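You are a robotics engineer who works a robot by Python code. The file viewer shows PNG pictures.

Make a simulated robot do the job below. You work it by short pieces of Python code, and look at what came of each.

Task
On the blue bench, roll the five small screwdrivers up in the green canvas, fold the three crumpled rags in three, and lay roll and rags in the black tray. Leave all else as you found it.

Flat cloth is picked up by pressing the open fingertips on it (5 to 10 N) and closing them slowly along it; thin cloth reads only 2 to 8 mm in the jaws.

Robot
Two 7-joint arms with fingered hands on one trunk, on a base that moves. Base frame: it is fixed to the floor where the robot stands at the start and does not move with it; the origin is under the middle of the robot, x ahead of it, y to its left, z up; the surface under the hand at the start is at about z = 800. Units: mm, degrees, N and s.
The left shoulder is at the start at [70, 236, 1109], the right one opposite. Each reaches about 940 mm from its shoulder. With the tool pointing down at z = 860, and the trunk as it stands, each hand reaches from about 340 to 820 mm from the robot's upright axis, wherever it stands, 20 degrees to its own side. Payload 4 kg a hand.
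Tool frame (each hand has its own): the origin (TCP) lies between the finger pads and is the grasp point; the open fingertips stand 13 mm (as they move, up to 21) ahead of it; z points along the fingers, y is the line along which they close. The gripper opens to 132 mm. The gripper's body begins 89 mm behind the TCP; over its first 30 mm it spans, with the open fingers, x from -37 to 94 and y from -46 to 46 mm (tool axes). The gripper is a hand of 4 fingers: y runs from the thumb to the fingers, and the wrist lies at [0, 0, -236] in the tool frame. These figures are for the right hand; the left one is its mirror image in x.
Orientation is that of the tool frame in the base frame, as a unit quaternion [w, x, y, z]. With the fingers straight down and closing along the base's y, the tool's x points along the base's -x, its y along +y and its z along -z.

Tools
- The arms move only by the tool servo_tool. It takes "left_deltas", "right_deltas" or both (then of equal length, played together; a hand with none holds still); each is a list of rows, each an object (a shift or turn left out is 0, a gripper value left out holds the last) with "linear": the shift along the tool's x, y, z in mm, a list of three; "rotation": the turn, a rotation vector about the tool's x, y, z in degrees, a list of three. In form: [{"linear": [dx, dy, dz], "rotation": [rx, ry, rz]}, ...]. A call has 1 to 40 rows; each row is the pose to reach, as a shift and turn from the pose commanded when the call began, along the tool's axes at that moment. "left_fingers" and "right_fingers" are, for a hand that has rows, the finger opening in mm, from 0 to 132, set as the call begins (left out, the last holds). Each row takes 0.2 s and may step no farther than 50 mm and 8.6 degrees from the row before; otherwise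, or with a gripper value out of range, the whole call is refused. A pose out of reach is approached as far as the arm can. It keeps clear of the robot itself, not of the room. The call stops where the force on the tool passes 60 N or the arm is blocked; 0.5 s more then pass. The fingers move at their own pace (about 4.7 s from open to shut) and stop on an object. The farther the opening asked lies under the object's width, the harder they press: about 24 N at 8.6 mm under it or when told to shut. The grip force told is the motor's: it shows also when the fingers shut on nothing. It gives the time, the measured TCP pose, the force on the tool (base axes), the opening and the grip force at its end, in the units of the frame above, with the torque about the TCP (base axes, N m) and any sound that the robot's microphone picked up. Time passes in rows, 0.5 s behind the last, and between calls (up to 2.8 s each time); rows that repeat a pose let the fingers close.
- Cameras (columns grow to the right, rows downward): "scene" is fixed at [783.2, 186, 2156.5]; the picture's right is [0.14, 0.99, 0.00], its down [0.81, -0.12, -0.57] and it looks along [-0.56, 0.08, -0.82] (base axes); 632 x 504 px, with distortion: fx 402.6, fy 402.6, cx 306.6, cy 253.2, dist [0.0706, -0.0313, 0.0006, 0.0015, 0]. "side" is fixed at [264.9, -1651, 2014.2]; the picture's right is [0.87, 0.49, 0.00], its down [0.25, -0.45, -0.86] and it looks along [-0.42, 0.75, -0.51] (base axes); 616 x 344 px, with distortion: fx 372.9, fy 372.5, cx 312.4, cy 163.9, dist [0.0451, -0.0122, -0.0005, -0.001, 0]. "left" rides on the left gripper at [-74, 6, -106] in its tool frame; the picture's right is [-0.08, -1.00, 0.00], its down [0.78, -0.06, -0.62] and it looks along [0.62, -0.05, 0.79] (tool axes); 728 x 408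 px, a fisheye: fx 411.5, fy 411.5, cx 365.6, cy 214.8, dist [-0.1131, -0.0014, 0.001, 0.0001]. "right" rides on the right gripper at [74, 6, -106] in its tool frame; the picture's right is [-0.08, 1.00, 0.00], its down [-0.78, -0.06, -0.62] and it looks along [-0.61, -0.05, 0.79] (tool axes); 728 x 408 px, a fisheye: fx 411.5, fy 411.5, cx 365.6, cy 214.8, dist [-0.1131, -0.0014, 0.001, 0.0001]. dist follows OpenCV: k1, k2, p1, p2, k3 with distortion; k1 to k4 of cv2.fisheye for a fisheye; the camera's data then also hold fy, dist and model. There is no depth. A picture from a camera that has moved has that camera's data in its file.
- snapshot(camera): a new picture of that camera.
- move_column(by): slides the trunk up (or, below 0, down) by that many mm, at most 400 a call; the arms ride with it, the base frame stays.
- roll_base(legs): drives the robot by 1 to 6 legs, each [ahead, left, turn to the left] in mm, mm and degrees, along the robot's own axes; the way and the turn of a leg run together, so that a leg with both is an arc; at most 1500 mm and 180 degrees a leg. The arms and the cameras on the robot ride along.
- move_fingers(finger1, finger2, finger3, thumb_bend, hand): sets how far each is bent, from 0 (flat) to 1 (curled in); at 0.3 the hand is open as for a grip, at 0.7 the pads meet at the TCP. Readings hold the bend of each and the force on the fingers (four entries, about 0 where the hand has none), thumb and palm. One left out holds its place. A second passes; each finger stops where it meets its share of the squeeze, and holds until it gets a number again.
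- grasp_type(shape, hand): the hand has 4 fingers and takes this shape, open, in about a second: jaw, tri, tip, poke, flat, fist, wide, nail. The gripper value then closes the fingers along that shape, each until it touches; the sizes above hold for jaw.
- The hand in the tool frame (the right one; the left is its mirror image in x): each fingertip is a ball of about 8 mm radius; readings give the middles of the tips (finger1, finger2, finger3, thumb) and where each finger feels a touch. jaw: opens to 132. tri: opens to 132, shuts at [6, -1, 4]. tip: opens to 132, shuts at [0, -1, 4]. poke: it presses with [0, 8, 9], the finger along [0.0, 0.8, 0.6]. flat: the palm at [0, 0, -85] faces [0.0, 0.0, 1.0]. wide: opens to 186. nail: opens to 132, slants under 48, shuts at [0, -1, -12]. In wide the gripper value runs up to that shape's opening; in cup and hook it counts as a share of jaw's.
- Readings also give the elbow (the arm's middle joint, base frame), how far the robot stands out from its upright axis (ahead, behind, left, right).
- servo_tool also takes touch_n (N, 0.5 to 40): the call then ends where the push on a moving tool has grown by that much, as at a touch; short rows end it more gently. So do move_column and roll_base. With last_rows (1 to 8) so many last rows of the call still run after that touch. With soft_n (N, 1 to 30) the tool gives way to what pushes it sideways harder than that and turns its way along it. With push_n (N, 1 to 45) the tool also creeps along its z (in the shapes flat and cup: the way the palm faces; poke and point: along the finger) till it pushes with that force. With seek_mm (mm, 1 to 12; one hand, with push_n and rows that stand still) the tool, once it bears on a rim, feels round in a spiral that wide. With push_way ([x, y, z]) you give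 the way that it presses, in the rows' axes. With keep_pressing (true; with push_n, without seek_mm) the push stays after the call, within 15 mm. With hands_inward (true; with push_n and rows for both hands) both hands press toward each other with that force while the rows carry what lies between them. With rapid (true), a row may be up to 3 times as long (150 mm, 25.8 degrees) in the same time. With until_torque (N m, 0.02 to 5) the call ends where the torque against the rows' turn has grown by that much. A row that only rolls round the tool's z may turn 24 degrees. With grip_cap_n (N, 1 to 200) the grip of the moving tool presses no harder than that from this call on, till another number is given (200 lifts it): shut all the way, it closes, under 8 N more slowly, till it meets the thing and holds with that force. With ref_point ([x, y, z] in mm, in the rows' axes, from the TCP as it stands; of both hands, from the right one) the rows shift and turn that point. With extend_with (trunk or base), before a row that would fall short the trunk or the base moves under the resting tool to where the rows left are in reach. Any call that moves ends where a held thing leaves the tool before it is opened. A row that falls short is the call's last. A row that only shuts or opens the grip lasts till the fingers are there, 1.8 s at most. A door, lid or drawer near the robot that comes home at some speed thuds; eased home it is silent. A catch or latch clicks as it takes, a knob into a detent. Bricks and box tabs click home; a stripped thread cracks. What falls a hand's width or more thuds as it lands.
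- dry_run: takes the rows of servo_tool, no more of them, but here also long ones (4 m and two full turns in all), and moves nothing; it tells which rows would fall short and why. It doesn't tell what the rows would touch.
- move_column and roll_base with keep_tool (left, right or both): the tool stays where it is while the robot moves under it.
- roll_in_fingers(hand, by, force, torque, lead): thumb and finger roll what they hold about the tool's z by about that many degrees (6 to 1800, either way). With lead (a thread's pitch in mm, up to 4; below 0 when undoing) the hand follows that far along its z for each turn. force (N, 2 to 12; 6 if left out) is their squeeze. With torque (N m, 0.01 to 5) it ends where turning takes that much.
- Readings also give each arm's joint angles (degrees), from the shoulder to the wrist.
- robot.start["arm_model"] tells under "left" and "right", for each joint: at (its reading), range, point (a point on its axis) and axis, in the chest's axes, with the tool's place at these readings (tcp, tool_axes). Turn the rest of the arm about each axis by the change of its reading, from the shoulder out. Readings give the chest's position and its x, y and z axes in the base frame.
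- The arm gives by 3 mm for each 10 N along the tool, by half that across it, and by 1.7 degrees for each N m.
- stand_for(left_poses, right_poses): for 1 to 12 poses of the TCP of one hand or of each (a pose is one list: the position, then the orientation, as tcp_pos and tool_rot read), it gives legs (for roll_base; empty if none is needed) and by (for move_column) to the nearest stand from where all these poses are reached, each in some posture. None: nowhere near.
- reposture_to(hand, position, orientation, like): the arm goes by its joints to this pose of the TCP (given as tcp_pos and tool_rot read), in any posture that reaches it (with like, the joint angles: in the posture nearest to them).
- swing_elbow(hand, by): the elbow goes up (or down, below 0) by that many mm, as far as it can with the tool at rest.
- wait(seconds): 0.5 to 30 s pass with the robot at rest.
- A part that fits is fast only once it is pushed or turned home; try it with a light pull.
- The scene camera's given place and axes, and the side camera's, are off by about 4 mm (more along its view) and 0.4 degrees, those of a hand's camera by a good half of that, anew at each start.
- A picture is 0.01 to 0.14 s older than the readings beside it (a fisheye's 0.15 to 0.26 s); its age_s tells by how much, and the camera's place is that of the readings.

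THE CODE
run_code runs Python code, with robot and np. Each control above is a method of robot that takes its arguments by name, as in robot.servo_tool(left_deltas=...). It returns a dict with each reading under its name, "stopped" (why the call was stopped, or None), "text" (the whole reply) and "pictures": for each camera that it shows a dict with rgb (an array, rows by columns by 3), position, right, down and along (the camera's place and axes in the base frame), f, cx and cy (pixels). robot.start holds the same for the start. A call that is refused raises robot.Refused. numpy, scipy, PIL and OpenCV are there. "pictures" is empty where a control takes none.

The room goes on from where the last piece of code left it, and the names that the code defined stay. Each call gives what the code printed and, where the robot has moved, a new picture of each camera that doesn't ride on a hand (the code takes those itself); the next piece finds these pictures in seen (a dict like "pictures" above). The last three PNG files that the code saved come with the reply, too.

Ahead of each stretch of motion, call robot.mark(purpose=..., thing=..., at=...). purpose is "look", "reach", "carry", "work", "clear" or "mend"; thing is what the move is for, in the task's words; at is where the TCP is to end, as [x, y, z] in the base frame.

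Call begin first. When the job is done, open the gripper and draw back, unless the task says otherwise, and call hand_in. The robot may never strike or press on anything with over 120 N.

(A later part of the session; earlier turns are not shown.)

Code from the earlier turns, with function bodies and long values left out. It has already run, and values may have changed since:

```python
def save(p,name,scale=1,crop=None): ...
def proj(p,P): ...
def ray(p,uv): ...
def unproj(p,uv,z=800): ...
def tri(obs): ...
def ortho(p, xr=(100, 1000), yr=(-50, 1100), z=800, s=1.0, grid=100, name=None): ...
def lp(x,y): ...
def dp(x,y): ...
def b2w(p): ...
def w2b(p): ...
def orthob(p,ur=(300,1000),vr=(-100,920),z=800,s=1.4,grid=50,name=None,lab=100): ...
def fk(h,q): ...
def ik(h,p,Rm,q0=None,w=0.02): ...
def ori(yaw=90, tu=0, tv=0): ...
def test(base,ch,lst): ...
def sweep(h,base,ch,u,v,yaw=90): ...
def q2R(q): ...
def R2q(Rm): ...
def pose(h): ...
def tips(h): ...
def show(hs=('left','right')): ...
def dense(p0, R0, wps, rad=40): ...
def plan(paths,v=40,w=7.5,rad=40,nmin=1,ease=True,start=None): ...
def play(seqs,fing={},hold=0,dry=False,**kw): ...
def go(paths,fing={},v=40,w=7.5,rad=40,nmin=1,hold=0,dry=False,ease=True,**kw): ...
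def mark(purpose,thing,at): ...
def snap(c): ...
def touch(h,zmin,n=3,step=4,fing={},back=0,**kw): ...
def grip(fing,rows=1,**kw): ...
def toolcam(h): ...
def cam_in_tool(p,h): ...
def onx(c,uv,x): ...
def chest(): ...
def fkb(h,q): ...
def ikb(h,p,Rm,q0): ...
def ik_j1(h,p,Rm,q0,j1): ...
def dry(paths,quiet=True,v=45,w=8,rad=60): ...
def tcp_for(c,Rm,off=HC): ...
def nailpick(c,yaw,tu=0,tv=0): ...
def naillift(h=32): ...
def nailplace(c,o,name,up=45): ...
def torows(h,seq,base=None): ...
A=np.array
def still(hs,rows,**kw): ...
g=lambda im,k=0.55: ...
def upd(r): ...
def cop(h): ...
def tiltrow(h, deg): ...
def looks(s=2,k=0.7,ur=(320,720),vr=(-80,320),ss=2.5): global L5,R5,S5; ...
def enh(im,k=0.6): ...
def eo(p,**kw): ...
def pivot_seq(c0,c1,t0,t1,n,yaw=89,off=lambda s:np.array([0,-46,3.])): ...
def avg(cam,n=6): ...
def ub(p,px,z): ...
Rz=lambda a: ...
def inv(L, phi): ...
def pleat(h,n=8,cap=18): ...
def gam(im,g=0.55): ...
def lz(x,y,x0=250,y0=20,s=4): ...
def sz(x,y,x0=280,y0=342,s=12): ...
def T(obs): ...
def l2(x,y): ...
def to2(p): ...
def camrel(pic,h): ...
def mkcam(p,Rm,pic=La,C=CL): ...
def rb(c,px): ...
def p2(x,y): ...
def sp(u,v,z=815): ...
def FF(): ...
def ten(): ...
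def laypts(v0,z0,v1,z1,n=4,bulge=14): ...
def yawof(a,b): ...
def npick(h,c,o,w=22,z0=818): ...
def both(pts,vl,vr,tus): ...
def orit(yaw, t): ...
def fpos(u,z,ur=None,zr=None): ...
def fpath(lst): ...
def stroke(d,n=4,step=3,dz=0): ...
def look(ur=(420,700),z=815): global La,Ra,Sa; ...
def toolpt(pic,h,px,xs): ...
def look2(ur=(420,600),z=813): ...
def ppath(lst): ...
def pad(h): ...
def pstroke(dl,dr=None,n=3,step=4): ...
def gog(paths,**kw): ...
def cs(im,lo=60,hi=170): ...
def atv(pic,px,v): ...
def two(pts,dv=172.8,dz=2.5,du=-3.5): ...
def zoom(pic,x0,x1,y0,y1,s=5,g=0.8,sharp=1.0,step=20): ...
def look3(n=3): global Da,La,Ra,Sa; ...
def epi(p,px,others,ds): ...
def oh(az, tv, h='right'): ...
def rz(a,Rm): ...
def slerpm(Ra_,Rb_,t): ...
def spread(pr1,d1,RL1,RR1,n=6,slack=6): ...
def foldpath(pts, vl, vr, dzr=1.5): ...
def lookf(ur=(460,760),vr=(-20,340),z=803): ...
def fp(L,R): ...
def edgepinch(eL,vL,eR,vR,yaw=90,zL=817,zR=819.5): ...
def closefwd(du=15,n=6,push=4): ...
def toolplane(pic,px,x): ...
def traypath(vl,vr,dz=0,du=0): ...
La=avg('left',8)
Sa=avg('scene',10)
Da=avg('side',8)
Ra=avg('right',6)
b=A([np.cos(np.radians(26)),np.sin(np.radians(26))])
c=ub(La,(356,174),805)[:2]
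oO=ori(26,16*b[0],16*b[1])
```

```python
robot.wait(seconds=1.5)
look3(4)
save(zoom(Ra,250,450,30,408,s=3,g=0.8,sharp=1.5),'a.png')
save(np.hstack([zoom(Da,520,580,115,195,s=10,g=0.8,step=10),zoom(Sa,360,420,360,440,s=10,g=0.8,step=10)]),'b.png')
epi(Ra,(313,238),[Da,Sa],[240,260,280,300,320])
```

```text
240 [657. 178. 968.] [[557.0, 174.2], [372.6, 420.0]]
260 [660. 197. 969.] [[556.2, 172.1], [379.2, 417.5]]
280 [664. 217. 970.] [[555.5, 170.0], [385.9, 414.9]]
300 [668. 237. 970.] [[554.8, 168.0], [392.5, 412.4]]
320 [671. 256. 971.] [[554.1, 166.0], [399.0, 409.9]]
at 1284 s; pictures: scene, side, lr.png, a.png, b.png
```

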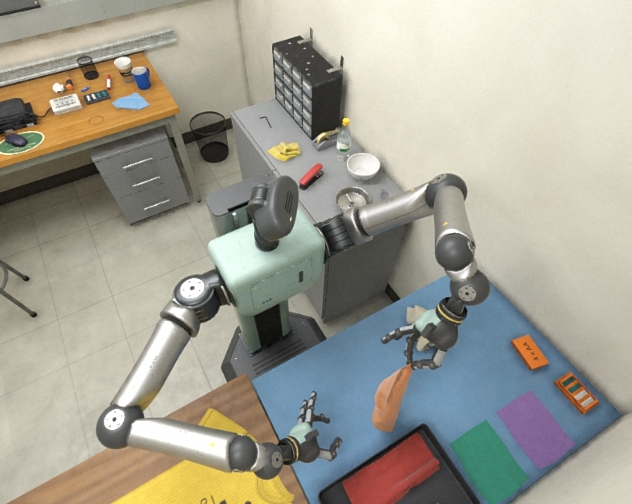

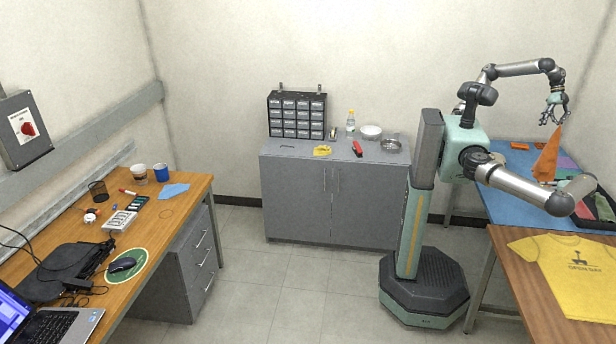

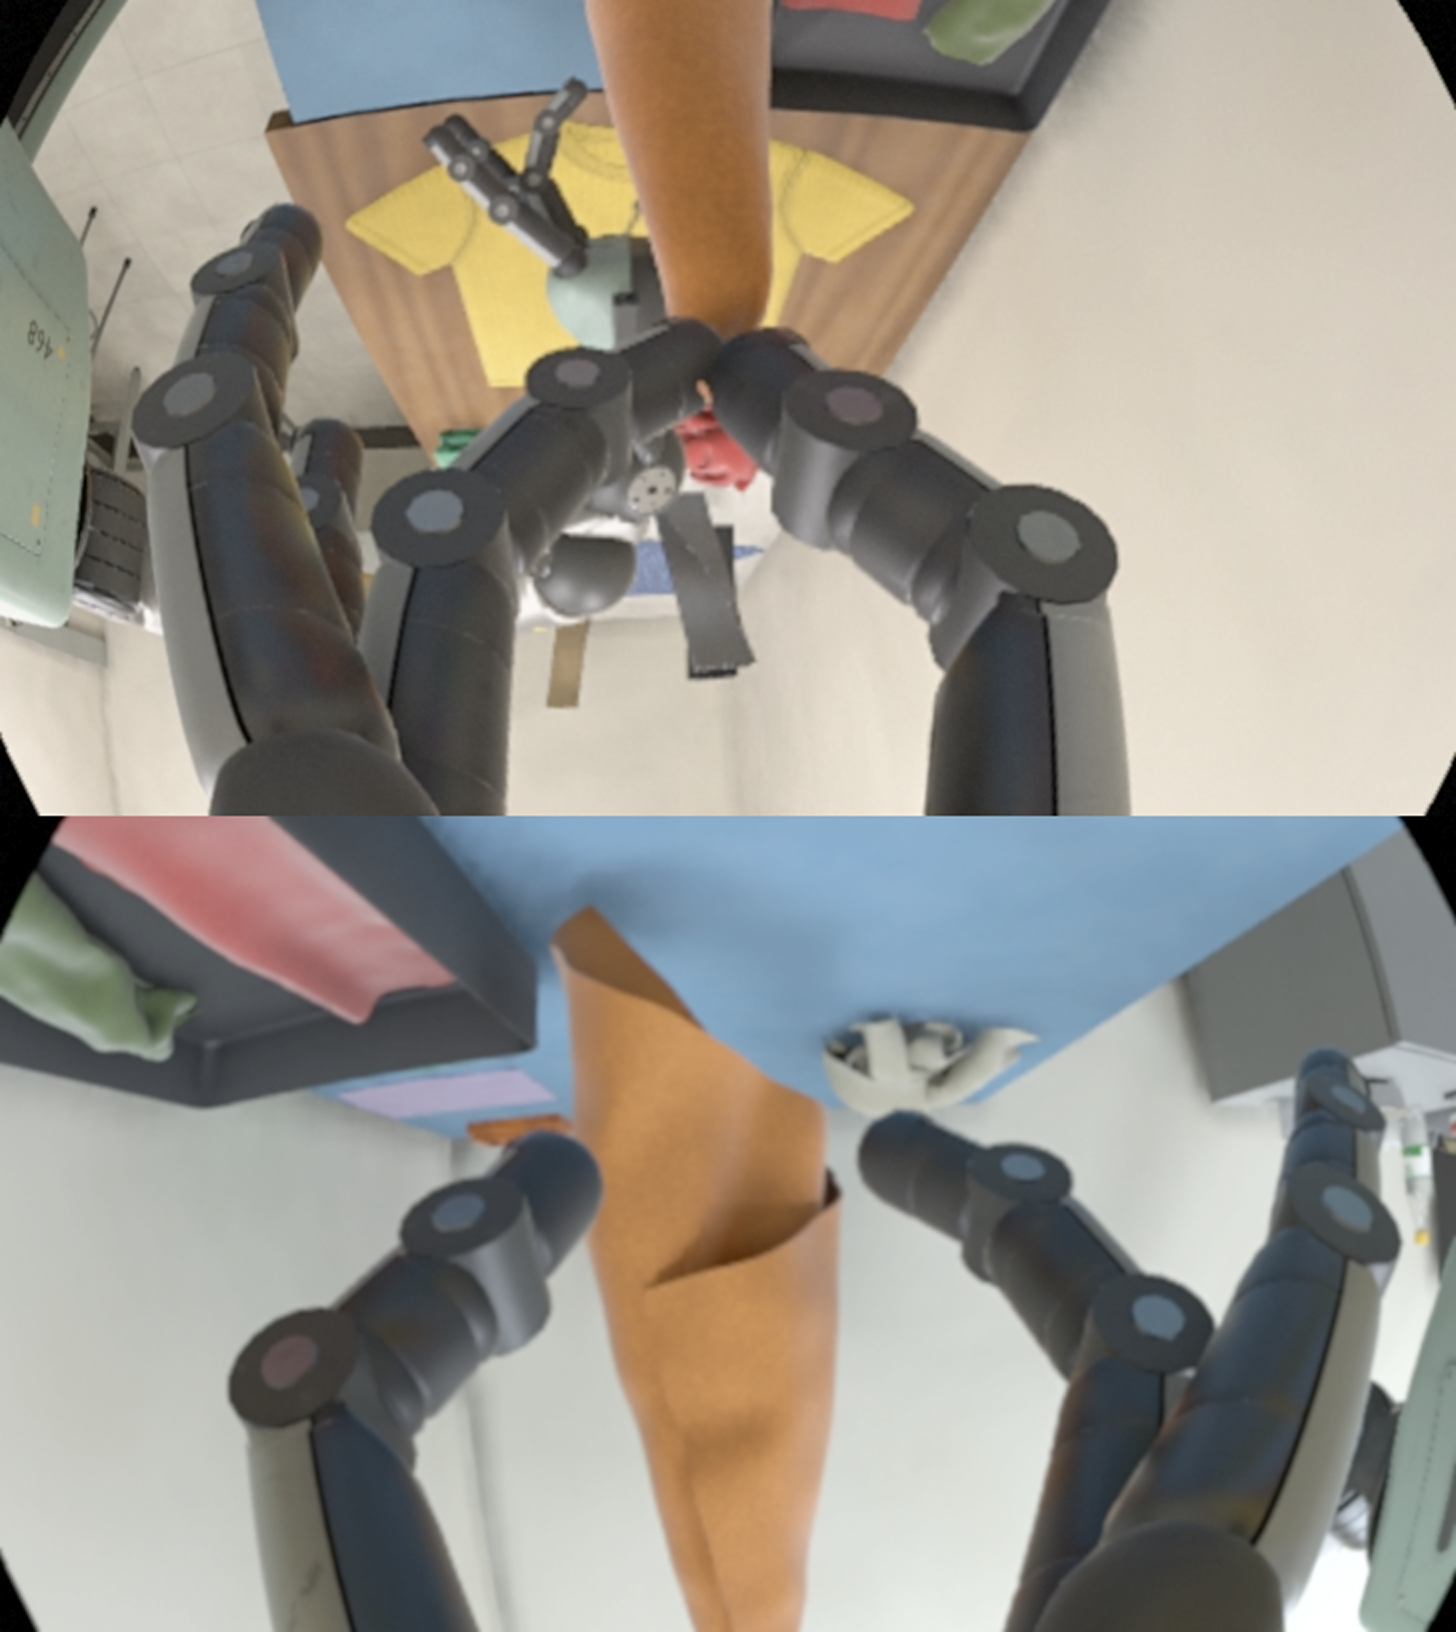

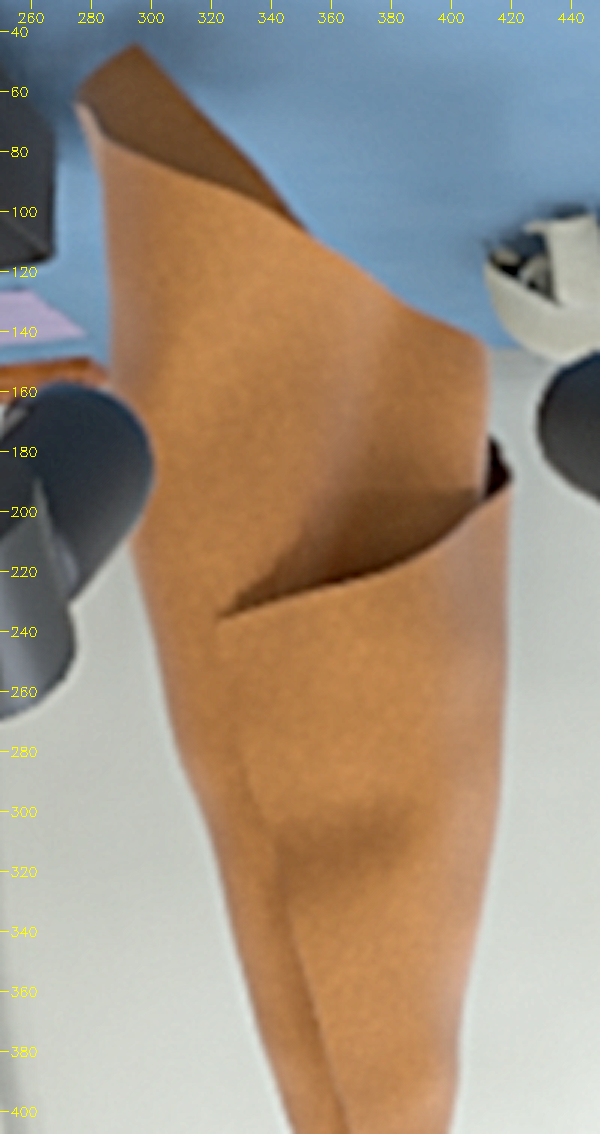

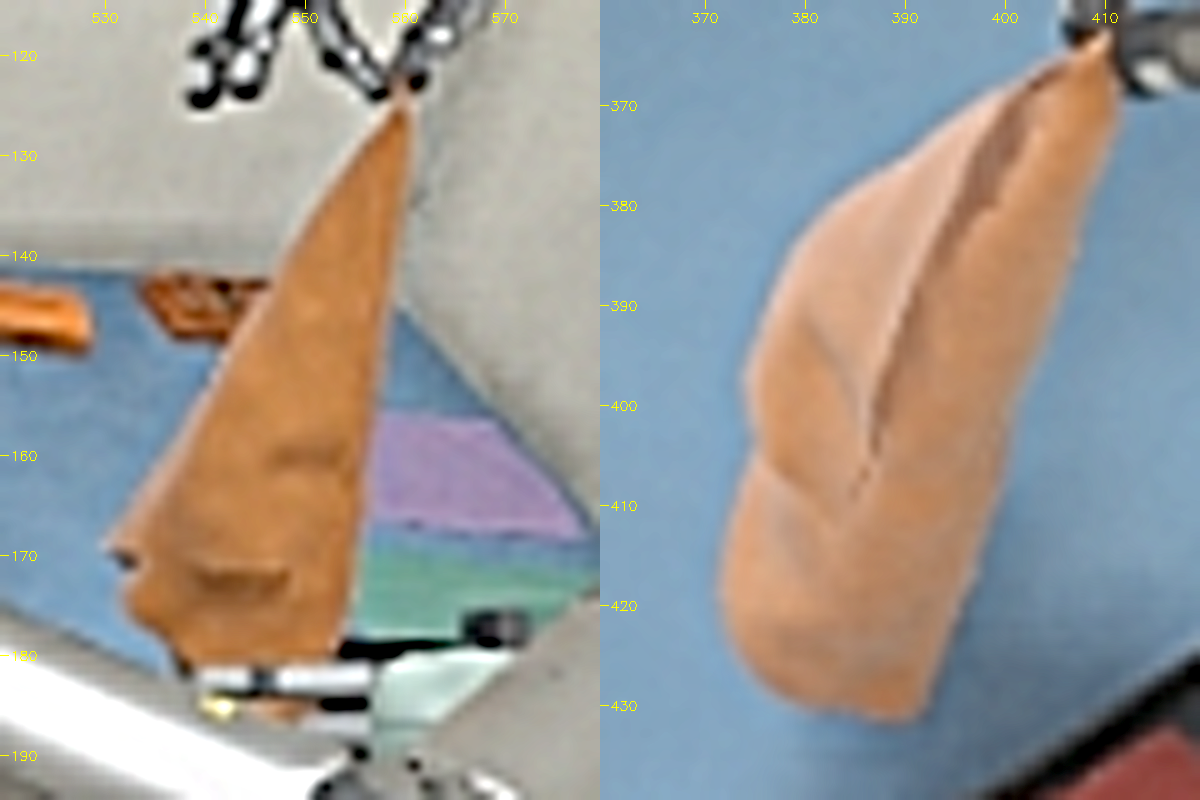

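```python
so=A([1.3,-1.1]); do=A([1,-1.2])
print(T([(Ra,(322,236)),(Sa,A((383.8,412))+so)]))
epi(Ra,(322,236),[Da,Sa],[260,270,280,290])
print('bottom edge'); epi(Ra,(360,224),[Da,Sa],[240,260,280]); epi(Ra,(390,215),[Da,Sa],[240,260,280]);epi(Ra,(419,191),[Da,Sa],[260,280,300,320])
print('side edge'); epi(Ra,(338,305),[Da,Sa],[270,290,310]); epi(Ra,(360,390),[Da,Sa],[300,320,340])
print('bottom corner'); epi(Ra,(295,44),[Da,Sa],[340,370,400])
```

```text
(array([656.4, 221.2, 968.9]), ([array([2.9, 0.3]), array([0.3, 0.8])],))
260 [655. 198. 968.] [[554.9, 172.1], [378.3, 415.4]]
270 [656. 208. 968.] [[554.5, 171.0], [381.5, 414.1]]
280 [658. 218. 968.] [[554.1, 170.0], [384.8, 412.8]]
290 [659. 228. 969.] [[553.7, 169.0], [388.1, 411.4]]
bottom edge
240 [629. 181. 961.] [[550.4, 174.5], [367.6, 410.7]]
260 [631. 201. 961.] [[549.2, 172.4], [373.8, 407.4]]
280 [632. 221. 962.] [[548.0, 170.4], [379.8, 404.2]]
240 [612. 182. 957.] [[546.4, 174.9], [364.0, 405.2]]
260 [611. 202. 957.] [[544.8, 172.8], [369.8, 401.5]]
280 [611. 222. 957.] [[543.3, 170.8], [375.5, 397.9]]
260 [592. 200. 943.] [[540.1, 175.0], [365.0, 397.1]]
280 [590. 220. 941.] [[538.3, 173.1], [370.3, 393.2]]
300 [589. 240. 940.] [[536.5, 171.3], [375.5, 389.4]]
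320 [587. 260. 939.] [[534.7, 169.5], [380.7, 385.7]]
side edge
270 [ 648.  203. 1014.] [[556.1, 163.9], [380.8, 407.9]]
290 [ 650.  223. 1018.] [[555.3, 161.3], [387.4, 404.7]]
310 [ 653.  242. 1022.] [[554.6, 158.8], [394.1, 401.5]]
300 [ 638.  213. 1082.] [[557.7, 151.3], [385.5, 395.6]]
320 [ 640.  231. 1090.] [[557.1, 148.2], [392.1, 391.7]]
340 [ 641.  249. 1098.] [[556.6, 145.1], [398.8, 387.8]]
bottom corner
340 [679. 243. 813.] [[546.9, 191.8], [387.8, 427.6]]
370 [685. 270. 801.] [[545.4, 191.0], [395.2, 425.7]]
400 [690. 297. 788.] [[544.0, 190.3], [402.4, 424.0]]
at 1284 s; pictures: none, as the robot has not moved
```

```python
RL=rz(-72,ori(90,0,12))
P={'left':[((625,262,1235),RL)]}
print(dry(P))
mark('carry','orange rag',(625,262,1235))
gog(P,v=14,w=5,hold=10)
show()
look3(3)
save(np.hstack([zoom(Da,520,590,115,195,s=10,g=0.8,step=10),zoom(Sa,360,430,355,435,s=10,g=0.8,step=10)]),'b.png')
```

```text
(11, 'every row is in reach')
t 1290.0 stopped: None
left [ 624.9  262.2 1234.8] z [ 0.2   0.06 -0.98] y [-0.31  0.95 -0.  ] F [ 0.2 -1.8  1.5] w 0.0 gf 10.7 ff [0.0, 0.1, 0.0, 0.0, 0.1, 0.0] q [163, 7, -137, 85, -71, 61, -102]
right [620.5  69.1 949.5] z [ 0.    0.79 -0.62] y [-1.    0.   -0.01] F [-0.7 -1.7  2.1] w 39.5 gf 0.1 ff [0.0, 0.1, 0.1, 0.0, 0.0, 0.1] q [94, 55, -95, 109, -41, 28, -23]
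at 1290 s; pictures: scene, side, lr.png, b.png
```

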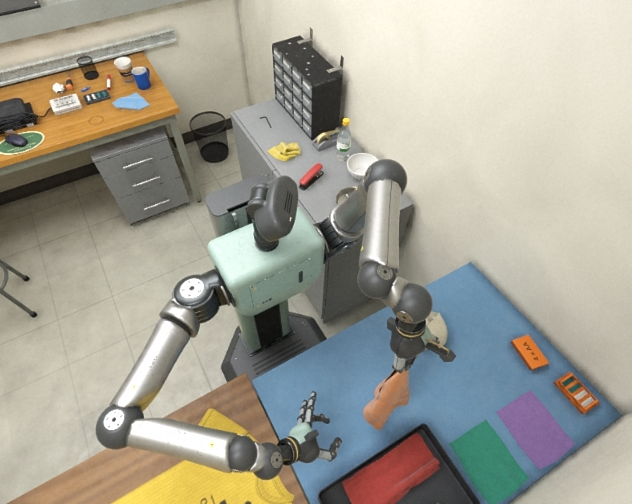

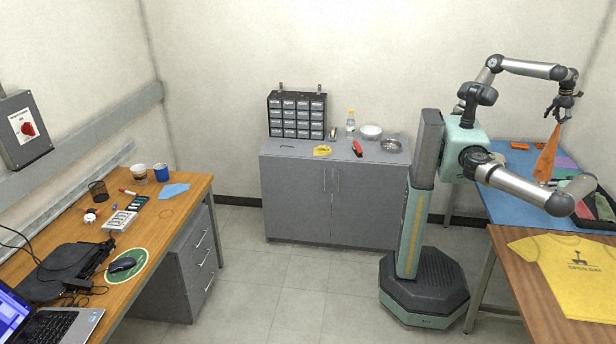

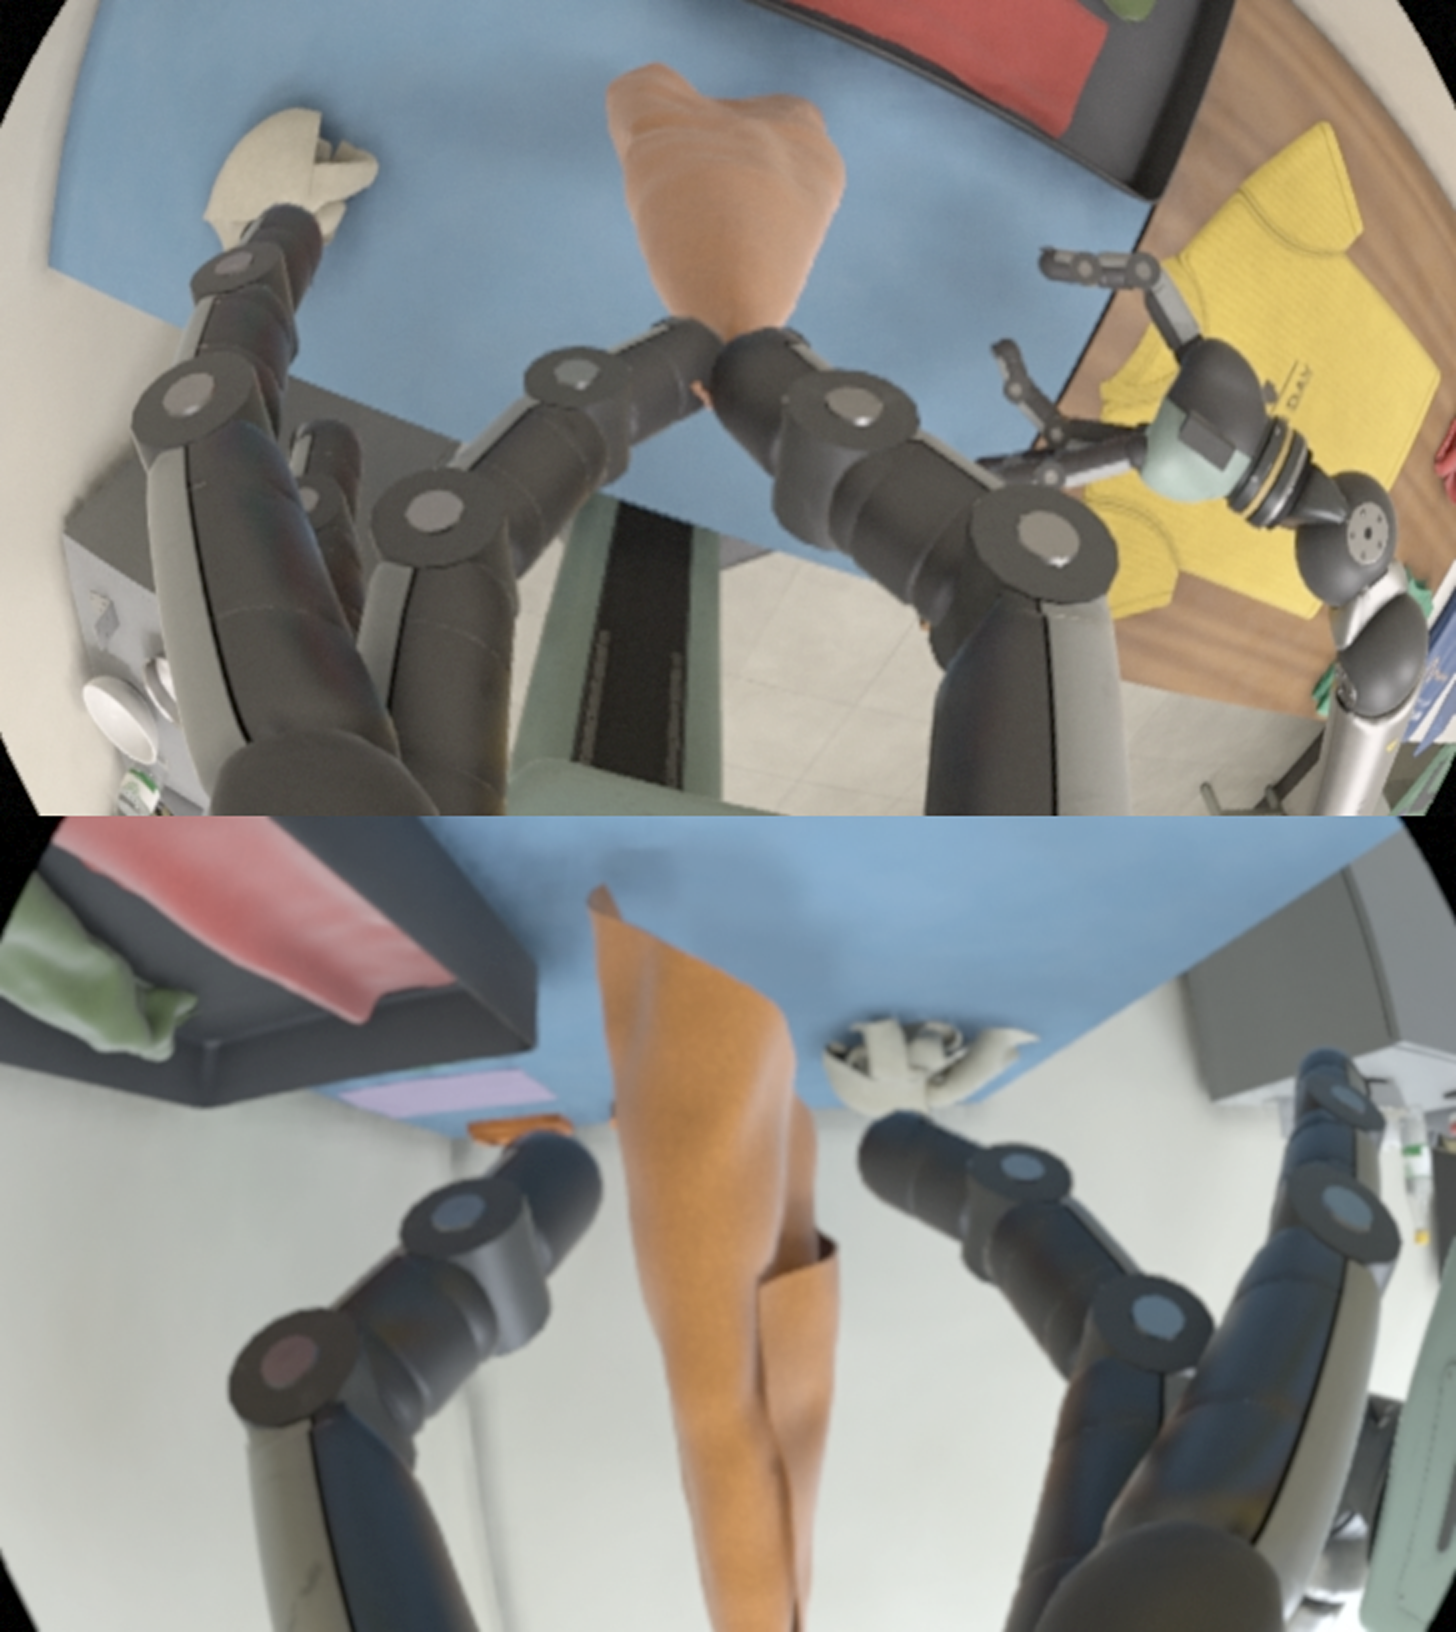

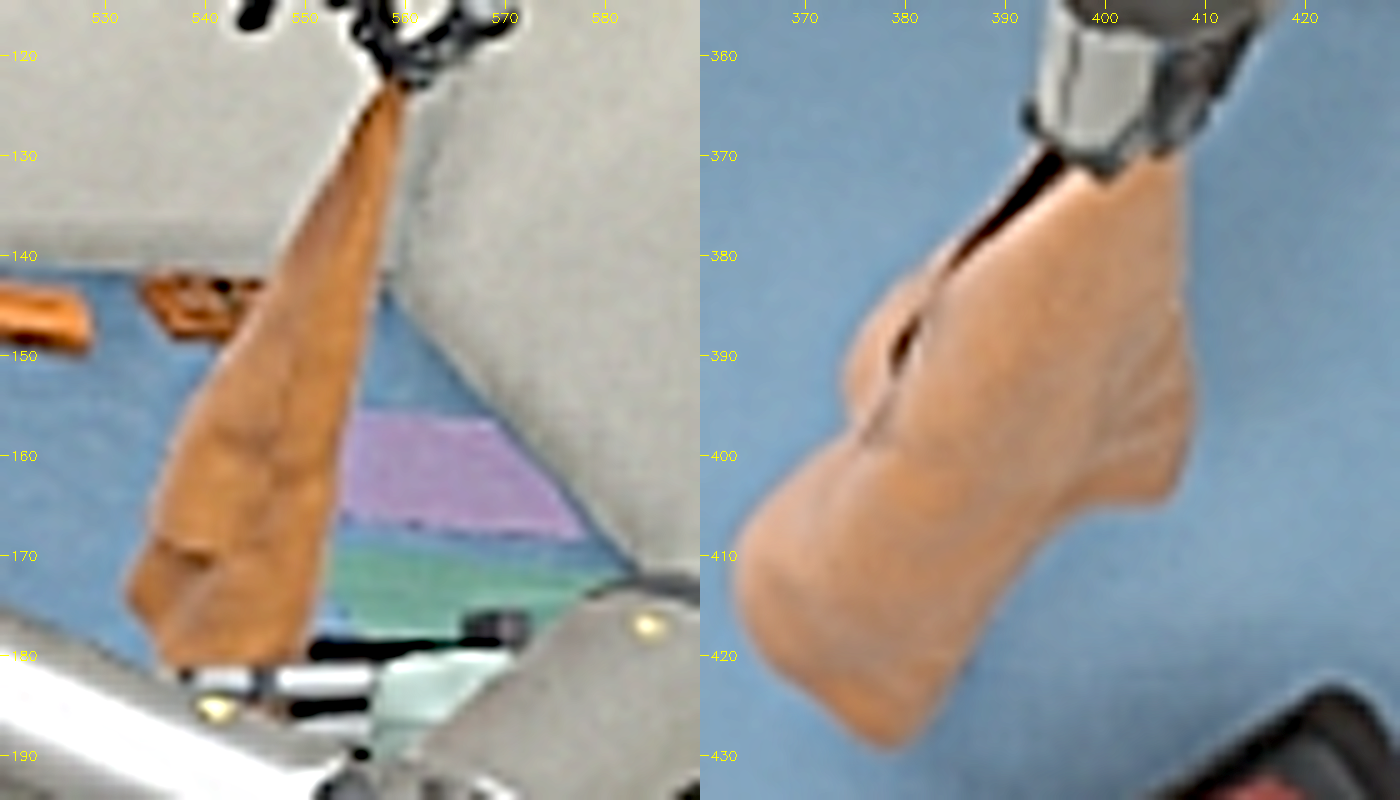

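```python
look3(5)
save(zoom(Ra,330,440,160,330,s=6,g=0.8,sharp=1.5,step=10),'a.png')
save(np.hstack([zoom(Da,525,560,150,185,s=18,g=0.8,step=5),zoom(Sa,365,400,372,407,s=18,g=0.8,step=5)]),'b.png')
print(T([(Ra,(379,236)),(Da,A((541,170.3))+do)]),T([(Ra,(379,236)),(Sa,A((376,398.5))+so)]))
epi(Ra,(379,236),[Da,Sa],[260,270,280,290,300])
print('be');epi(Ra,(400,228),[Da,Sa],[270,280,290,300,310])
print('be2');epi(Ra,(418,218),[Da,Sa],[280,300,320,340])
print('body');epi(Ra,(385,200),[Da,Sa],[240,260,280])
```

```text
(array([613.1, 231.3, 966.1]), ([array([ 8.6, -7.7]), array([ 1.6, -0.7])],)) (array([617. , 222.9, 971.2]), ([array([3.4, 0.4]), array([0.5, 0.8])],))
260 [619. 201. 970.] [[547.3, 171.0], [371.6, 403.0]]
270 [619. 211. 970.] [[546.6, 169.9], [374.6, 401.2]]
280 [619. 221. 971.] [[546.0, 168.8], [377.5, 399.4]]
290 [619. 231. 971.] [[545.3, 167.8], [380.5, 397.7]]
300 [620. 240. 972.] [[544.6, 166.7], [383.4, 395.9]]
be
270 [605. 211. 966.] [[543.4, 170.4], [371.5, 397.1]]
280 [605. 221. 966.] [[542.6, 169.4], [374.4, 395.2]]
290 [604. 231. 966.] [[541.9, 168.3], [377.2, 393.3]]
300 [604. 241. 967.] [[541.1, 167.3], [380.0, 391.5]]
310 [604. 251. 967.] [[540.4, 166.3], [382.8, 389.6]]
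be2
280 [592. 220. 960.] [[539.7, 170.2], [371.4, 392.0]]
300 [591. 240. 960.] [[538.0, 168.2], [376.7, 388.0]]
320 [589. 260. 960.] [[536.3, 166.2], [382.0, 384.1]]
340 [587. 280. 961.] [[534.7, 164.3], [387.3, 380.3]]
body
240 [614. 181. 948.] [[546.4, 176.4], [363.9, 406.9]]
260 [614. 201. 947.] [[544.9, 174.5], [369.6, 403.4]]
280 [614. 221. 946.] [[543.3, 172.6], [375.3, 400.0]]
at 1290 s; pictures: lr.png, a.png, b.png
```

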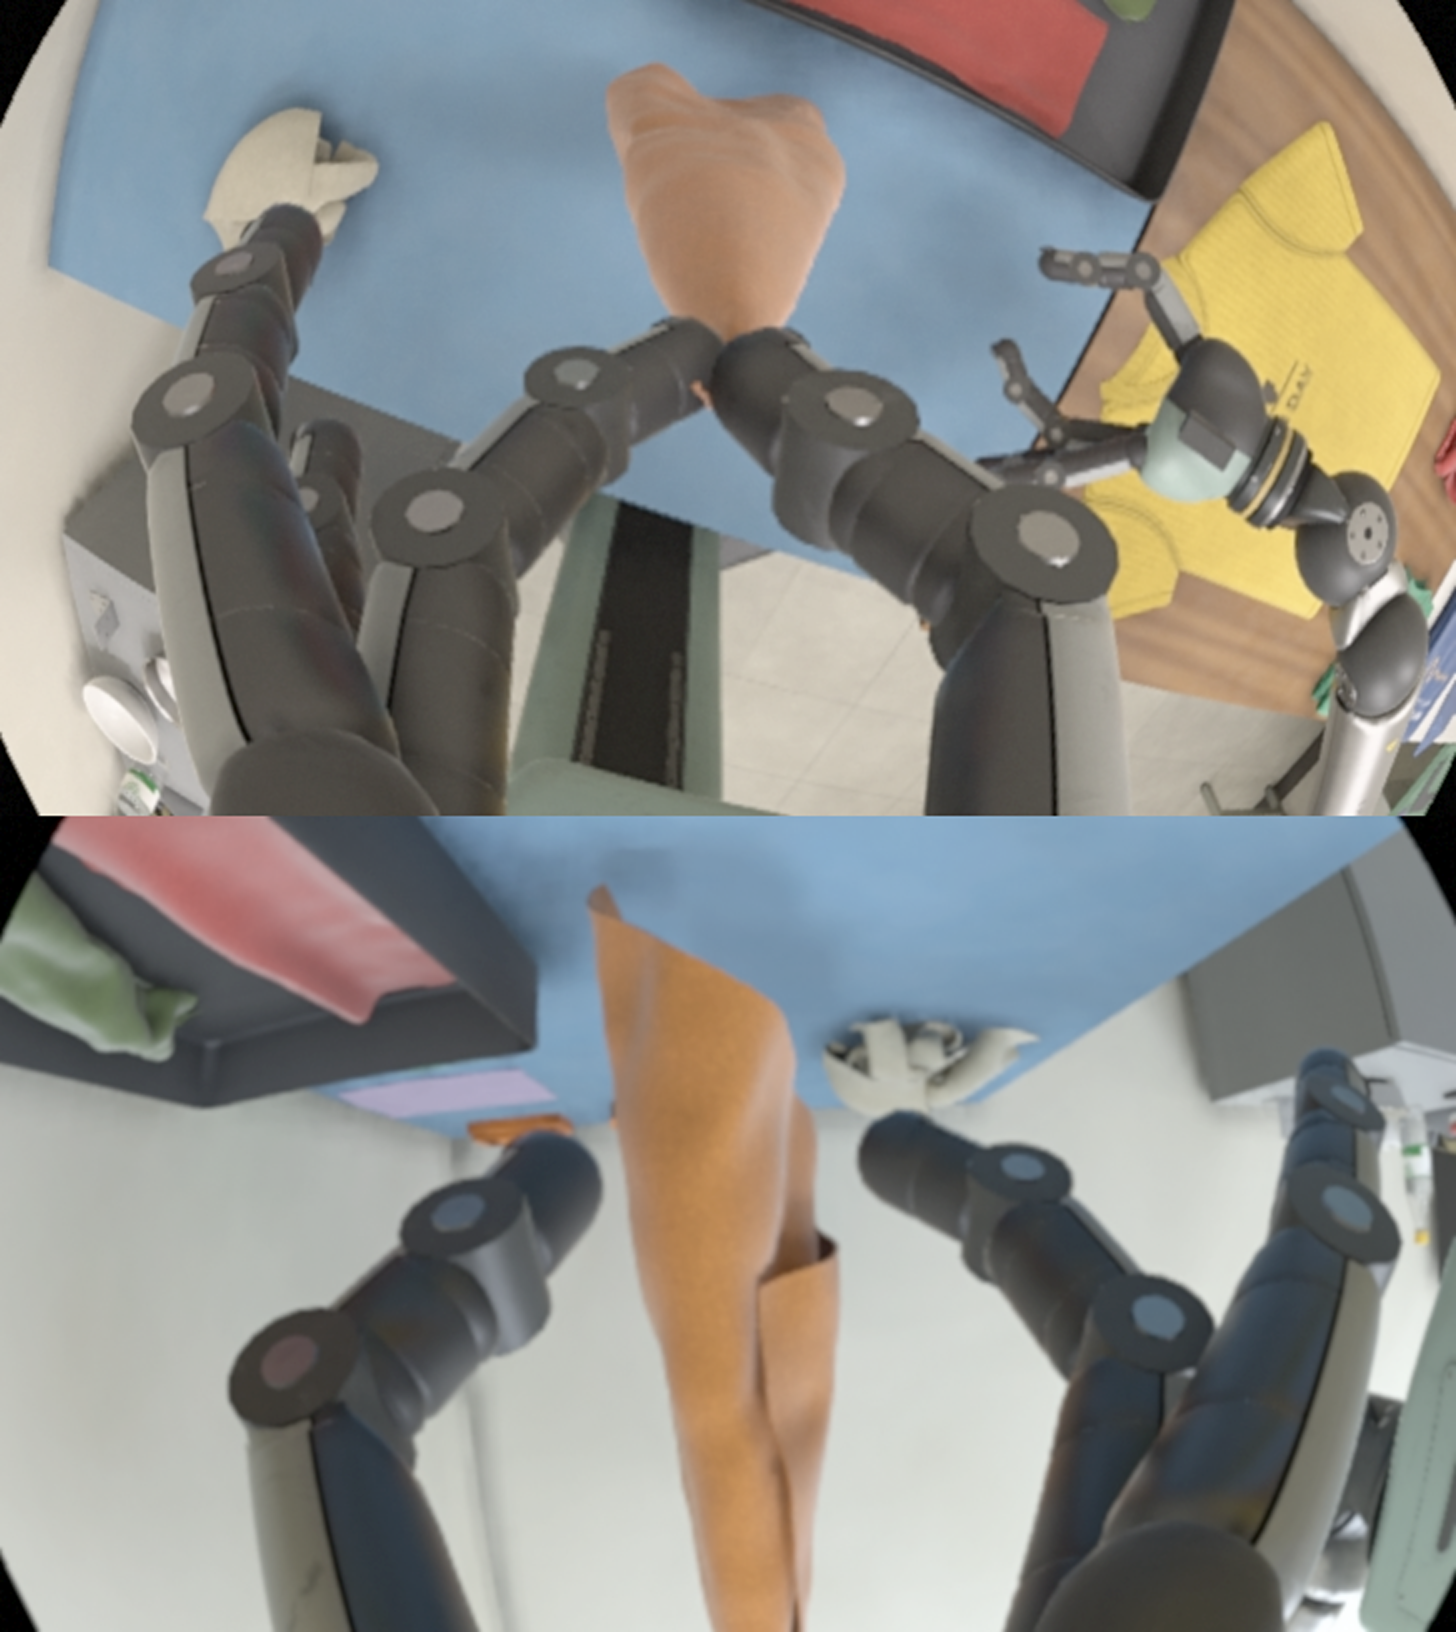

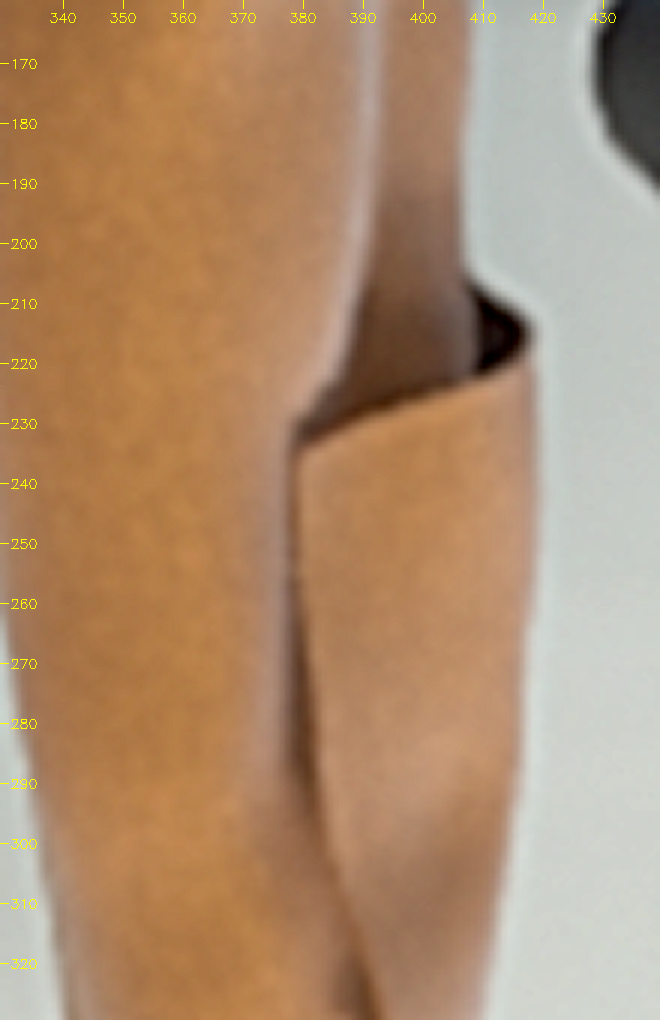

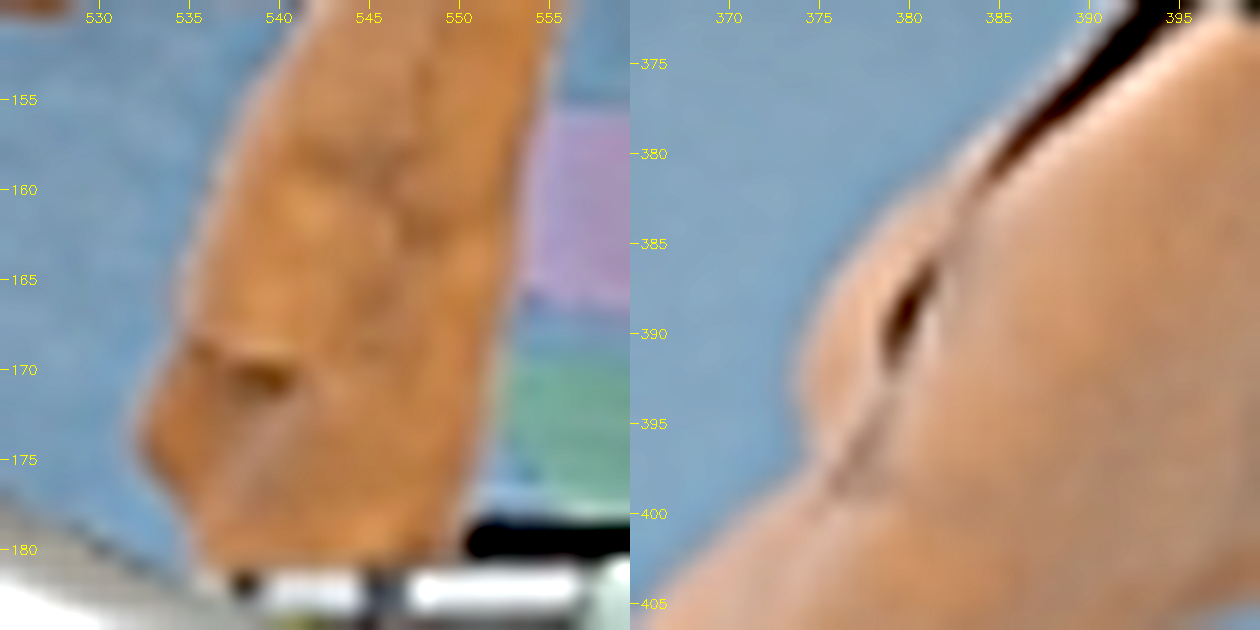

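```python
RR=oh(15,70)
P={'right':[((570,150,945),oh(8,64)),((575,200,942),RR),((620,214,944),RR)]}
print(dry(P))
mark('reach','orange rag',(620,225,982))
gog(P,fing={'right':34},v=14,rad=15,hold=4)
show(); print(tips('right'))
look3(3)
save(np.hstack([zoom(Da,520,590,115,195,s=10,g=0.8,step=10),zoom(Sa,350,420,365,445,s=10,g=0.8,step=10)]),'b.png')
```

```text
(5, 'every row is in reach')
t 1293.9 stopped: None
left [ 624.6  262.8 1234.4] z [ 0.2   0.06 -0.98] y [-0.31  0.95 -0.  ] F [ 0.4 -2.   1.3] w 0.0 gf 10.6 ff [0.1, 0.0, 0.1, 0.1, 0.1, 0.0] q [163, 8, -137, 85, -71, 61, -102]
right [619.5 214.4 944.7] z [-0.25  0.91 -0.34] y [-0.97 -0.26  0.  ] F [-0.7 -2.2  2.3] w 33.1 gf 0.0 ff [0.1, 0.0, 0.0, 0.0, 0.1, 0.0] q [83, 34, -94, 92, -26, 42, -28]
[[525.88814311 169.88099709 927.80281442]
 [593.64376709 212.87785683 942.67343887]
 [521.59413113 185.15127847 970.66445191]
 [643.42333983 223.81357358 944.12748061]]
at 1295 s; pictures: scene, side, lr.png, b.png
```

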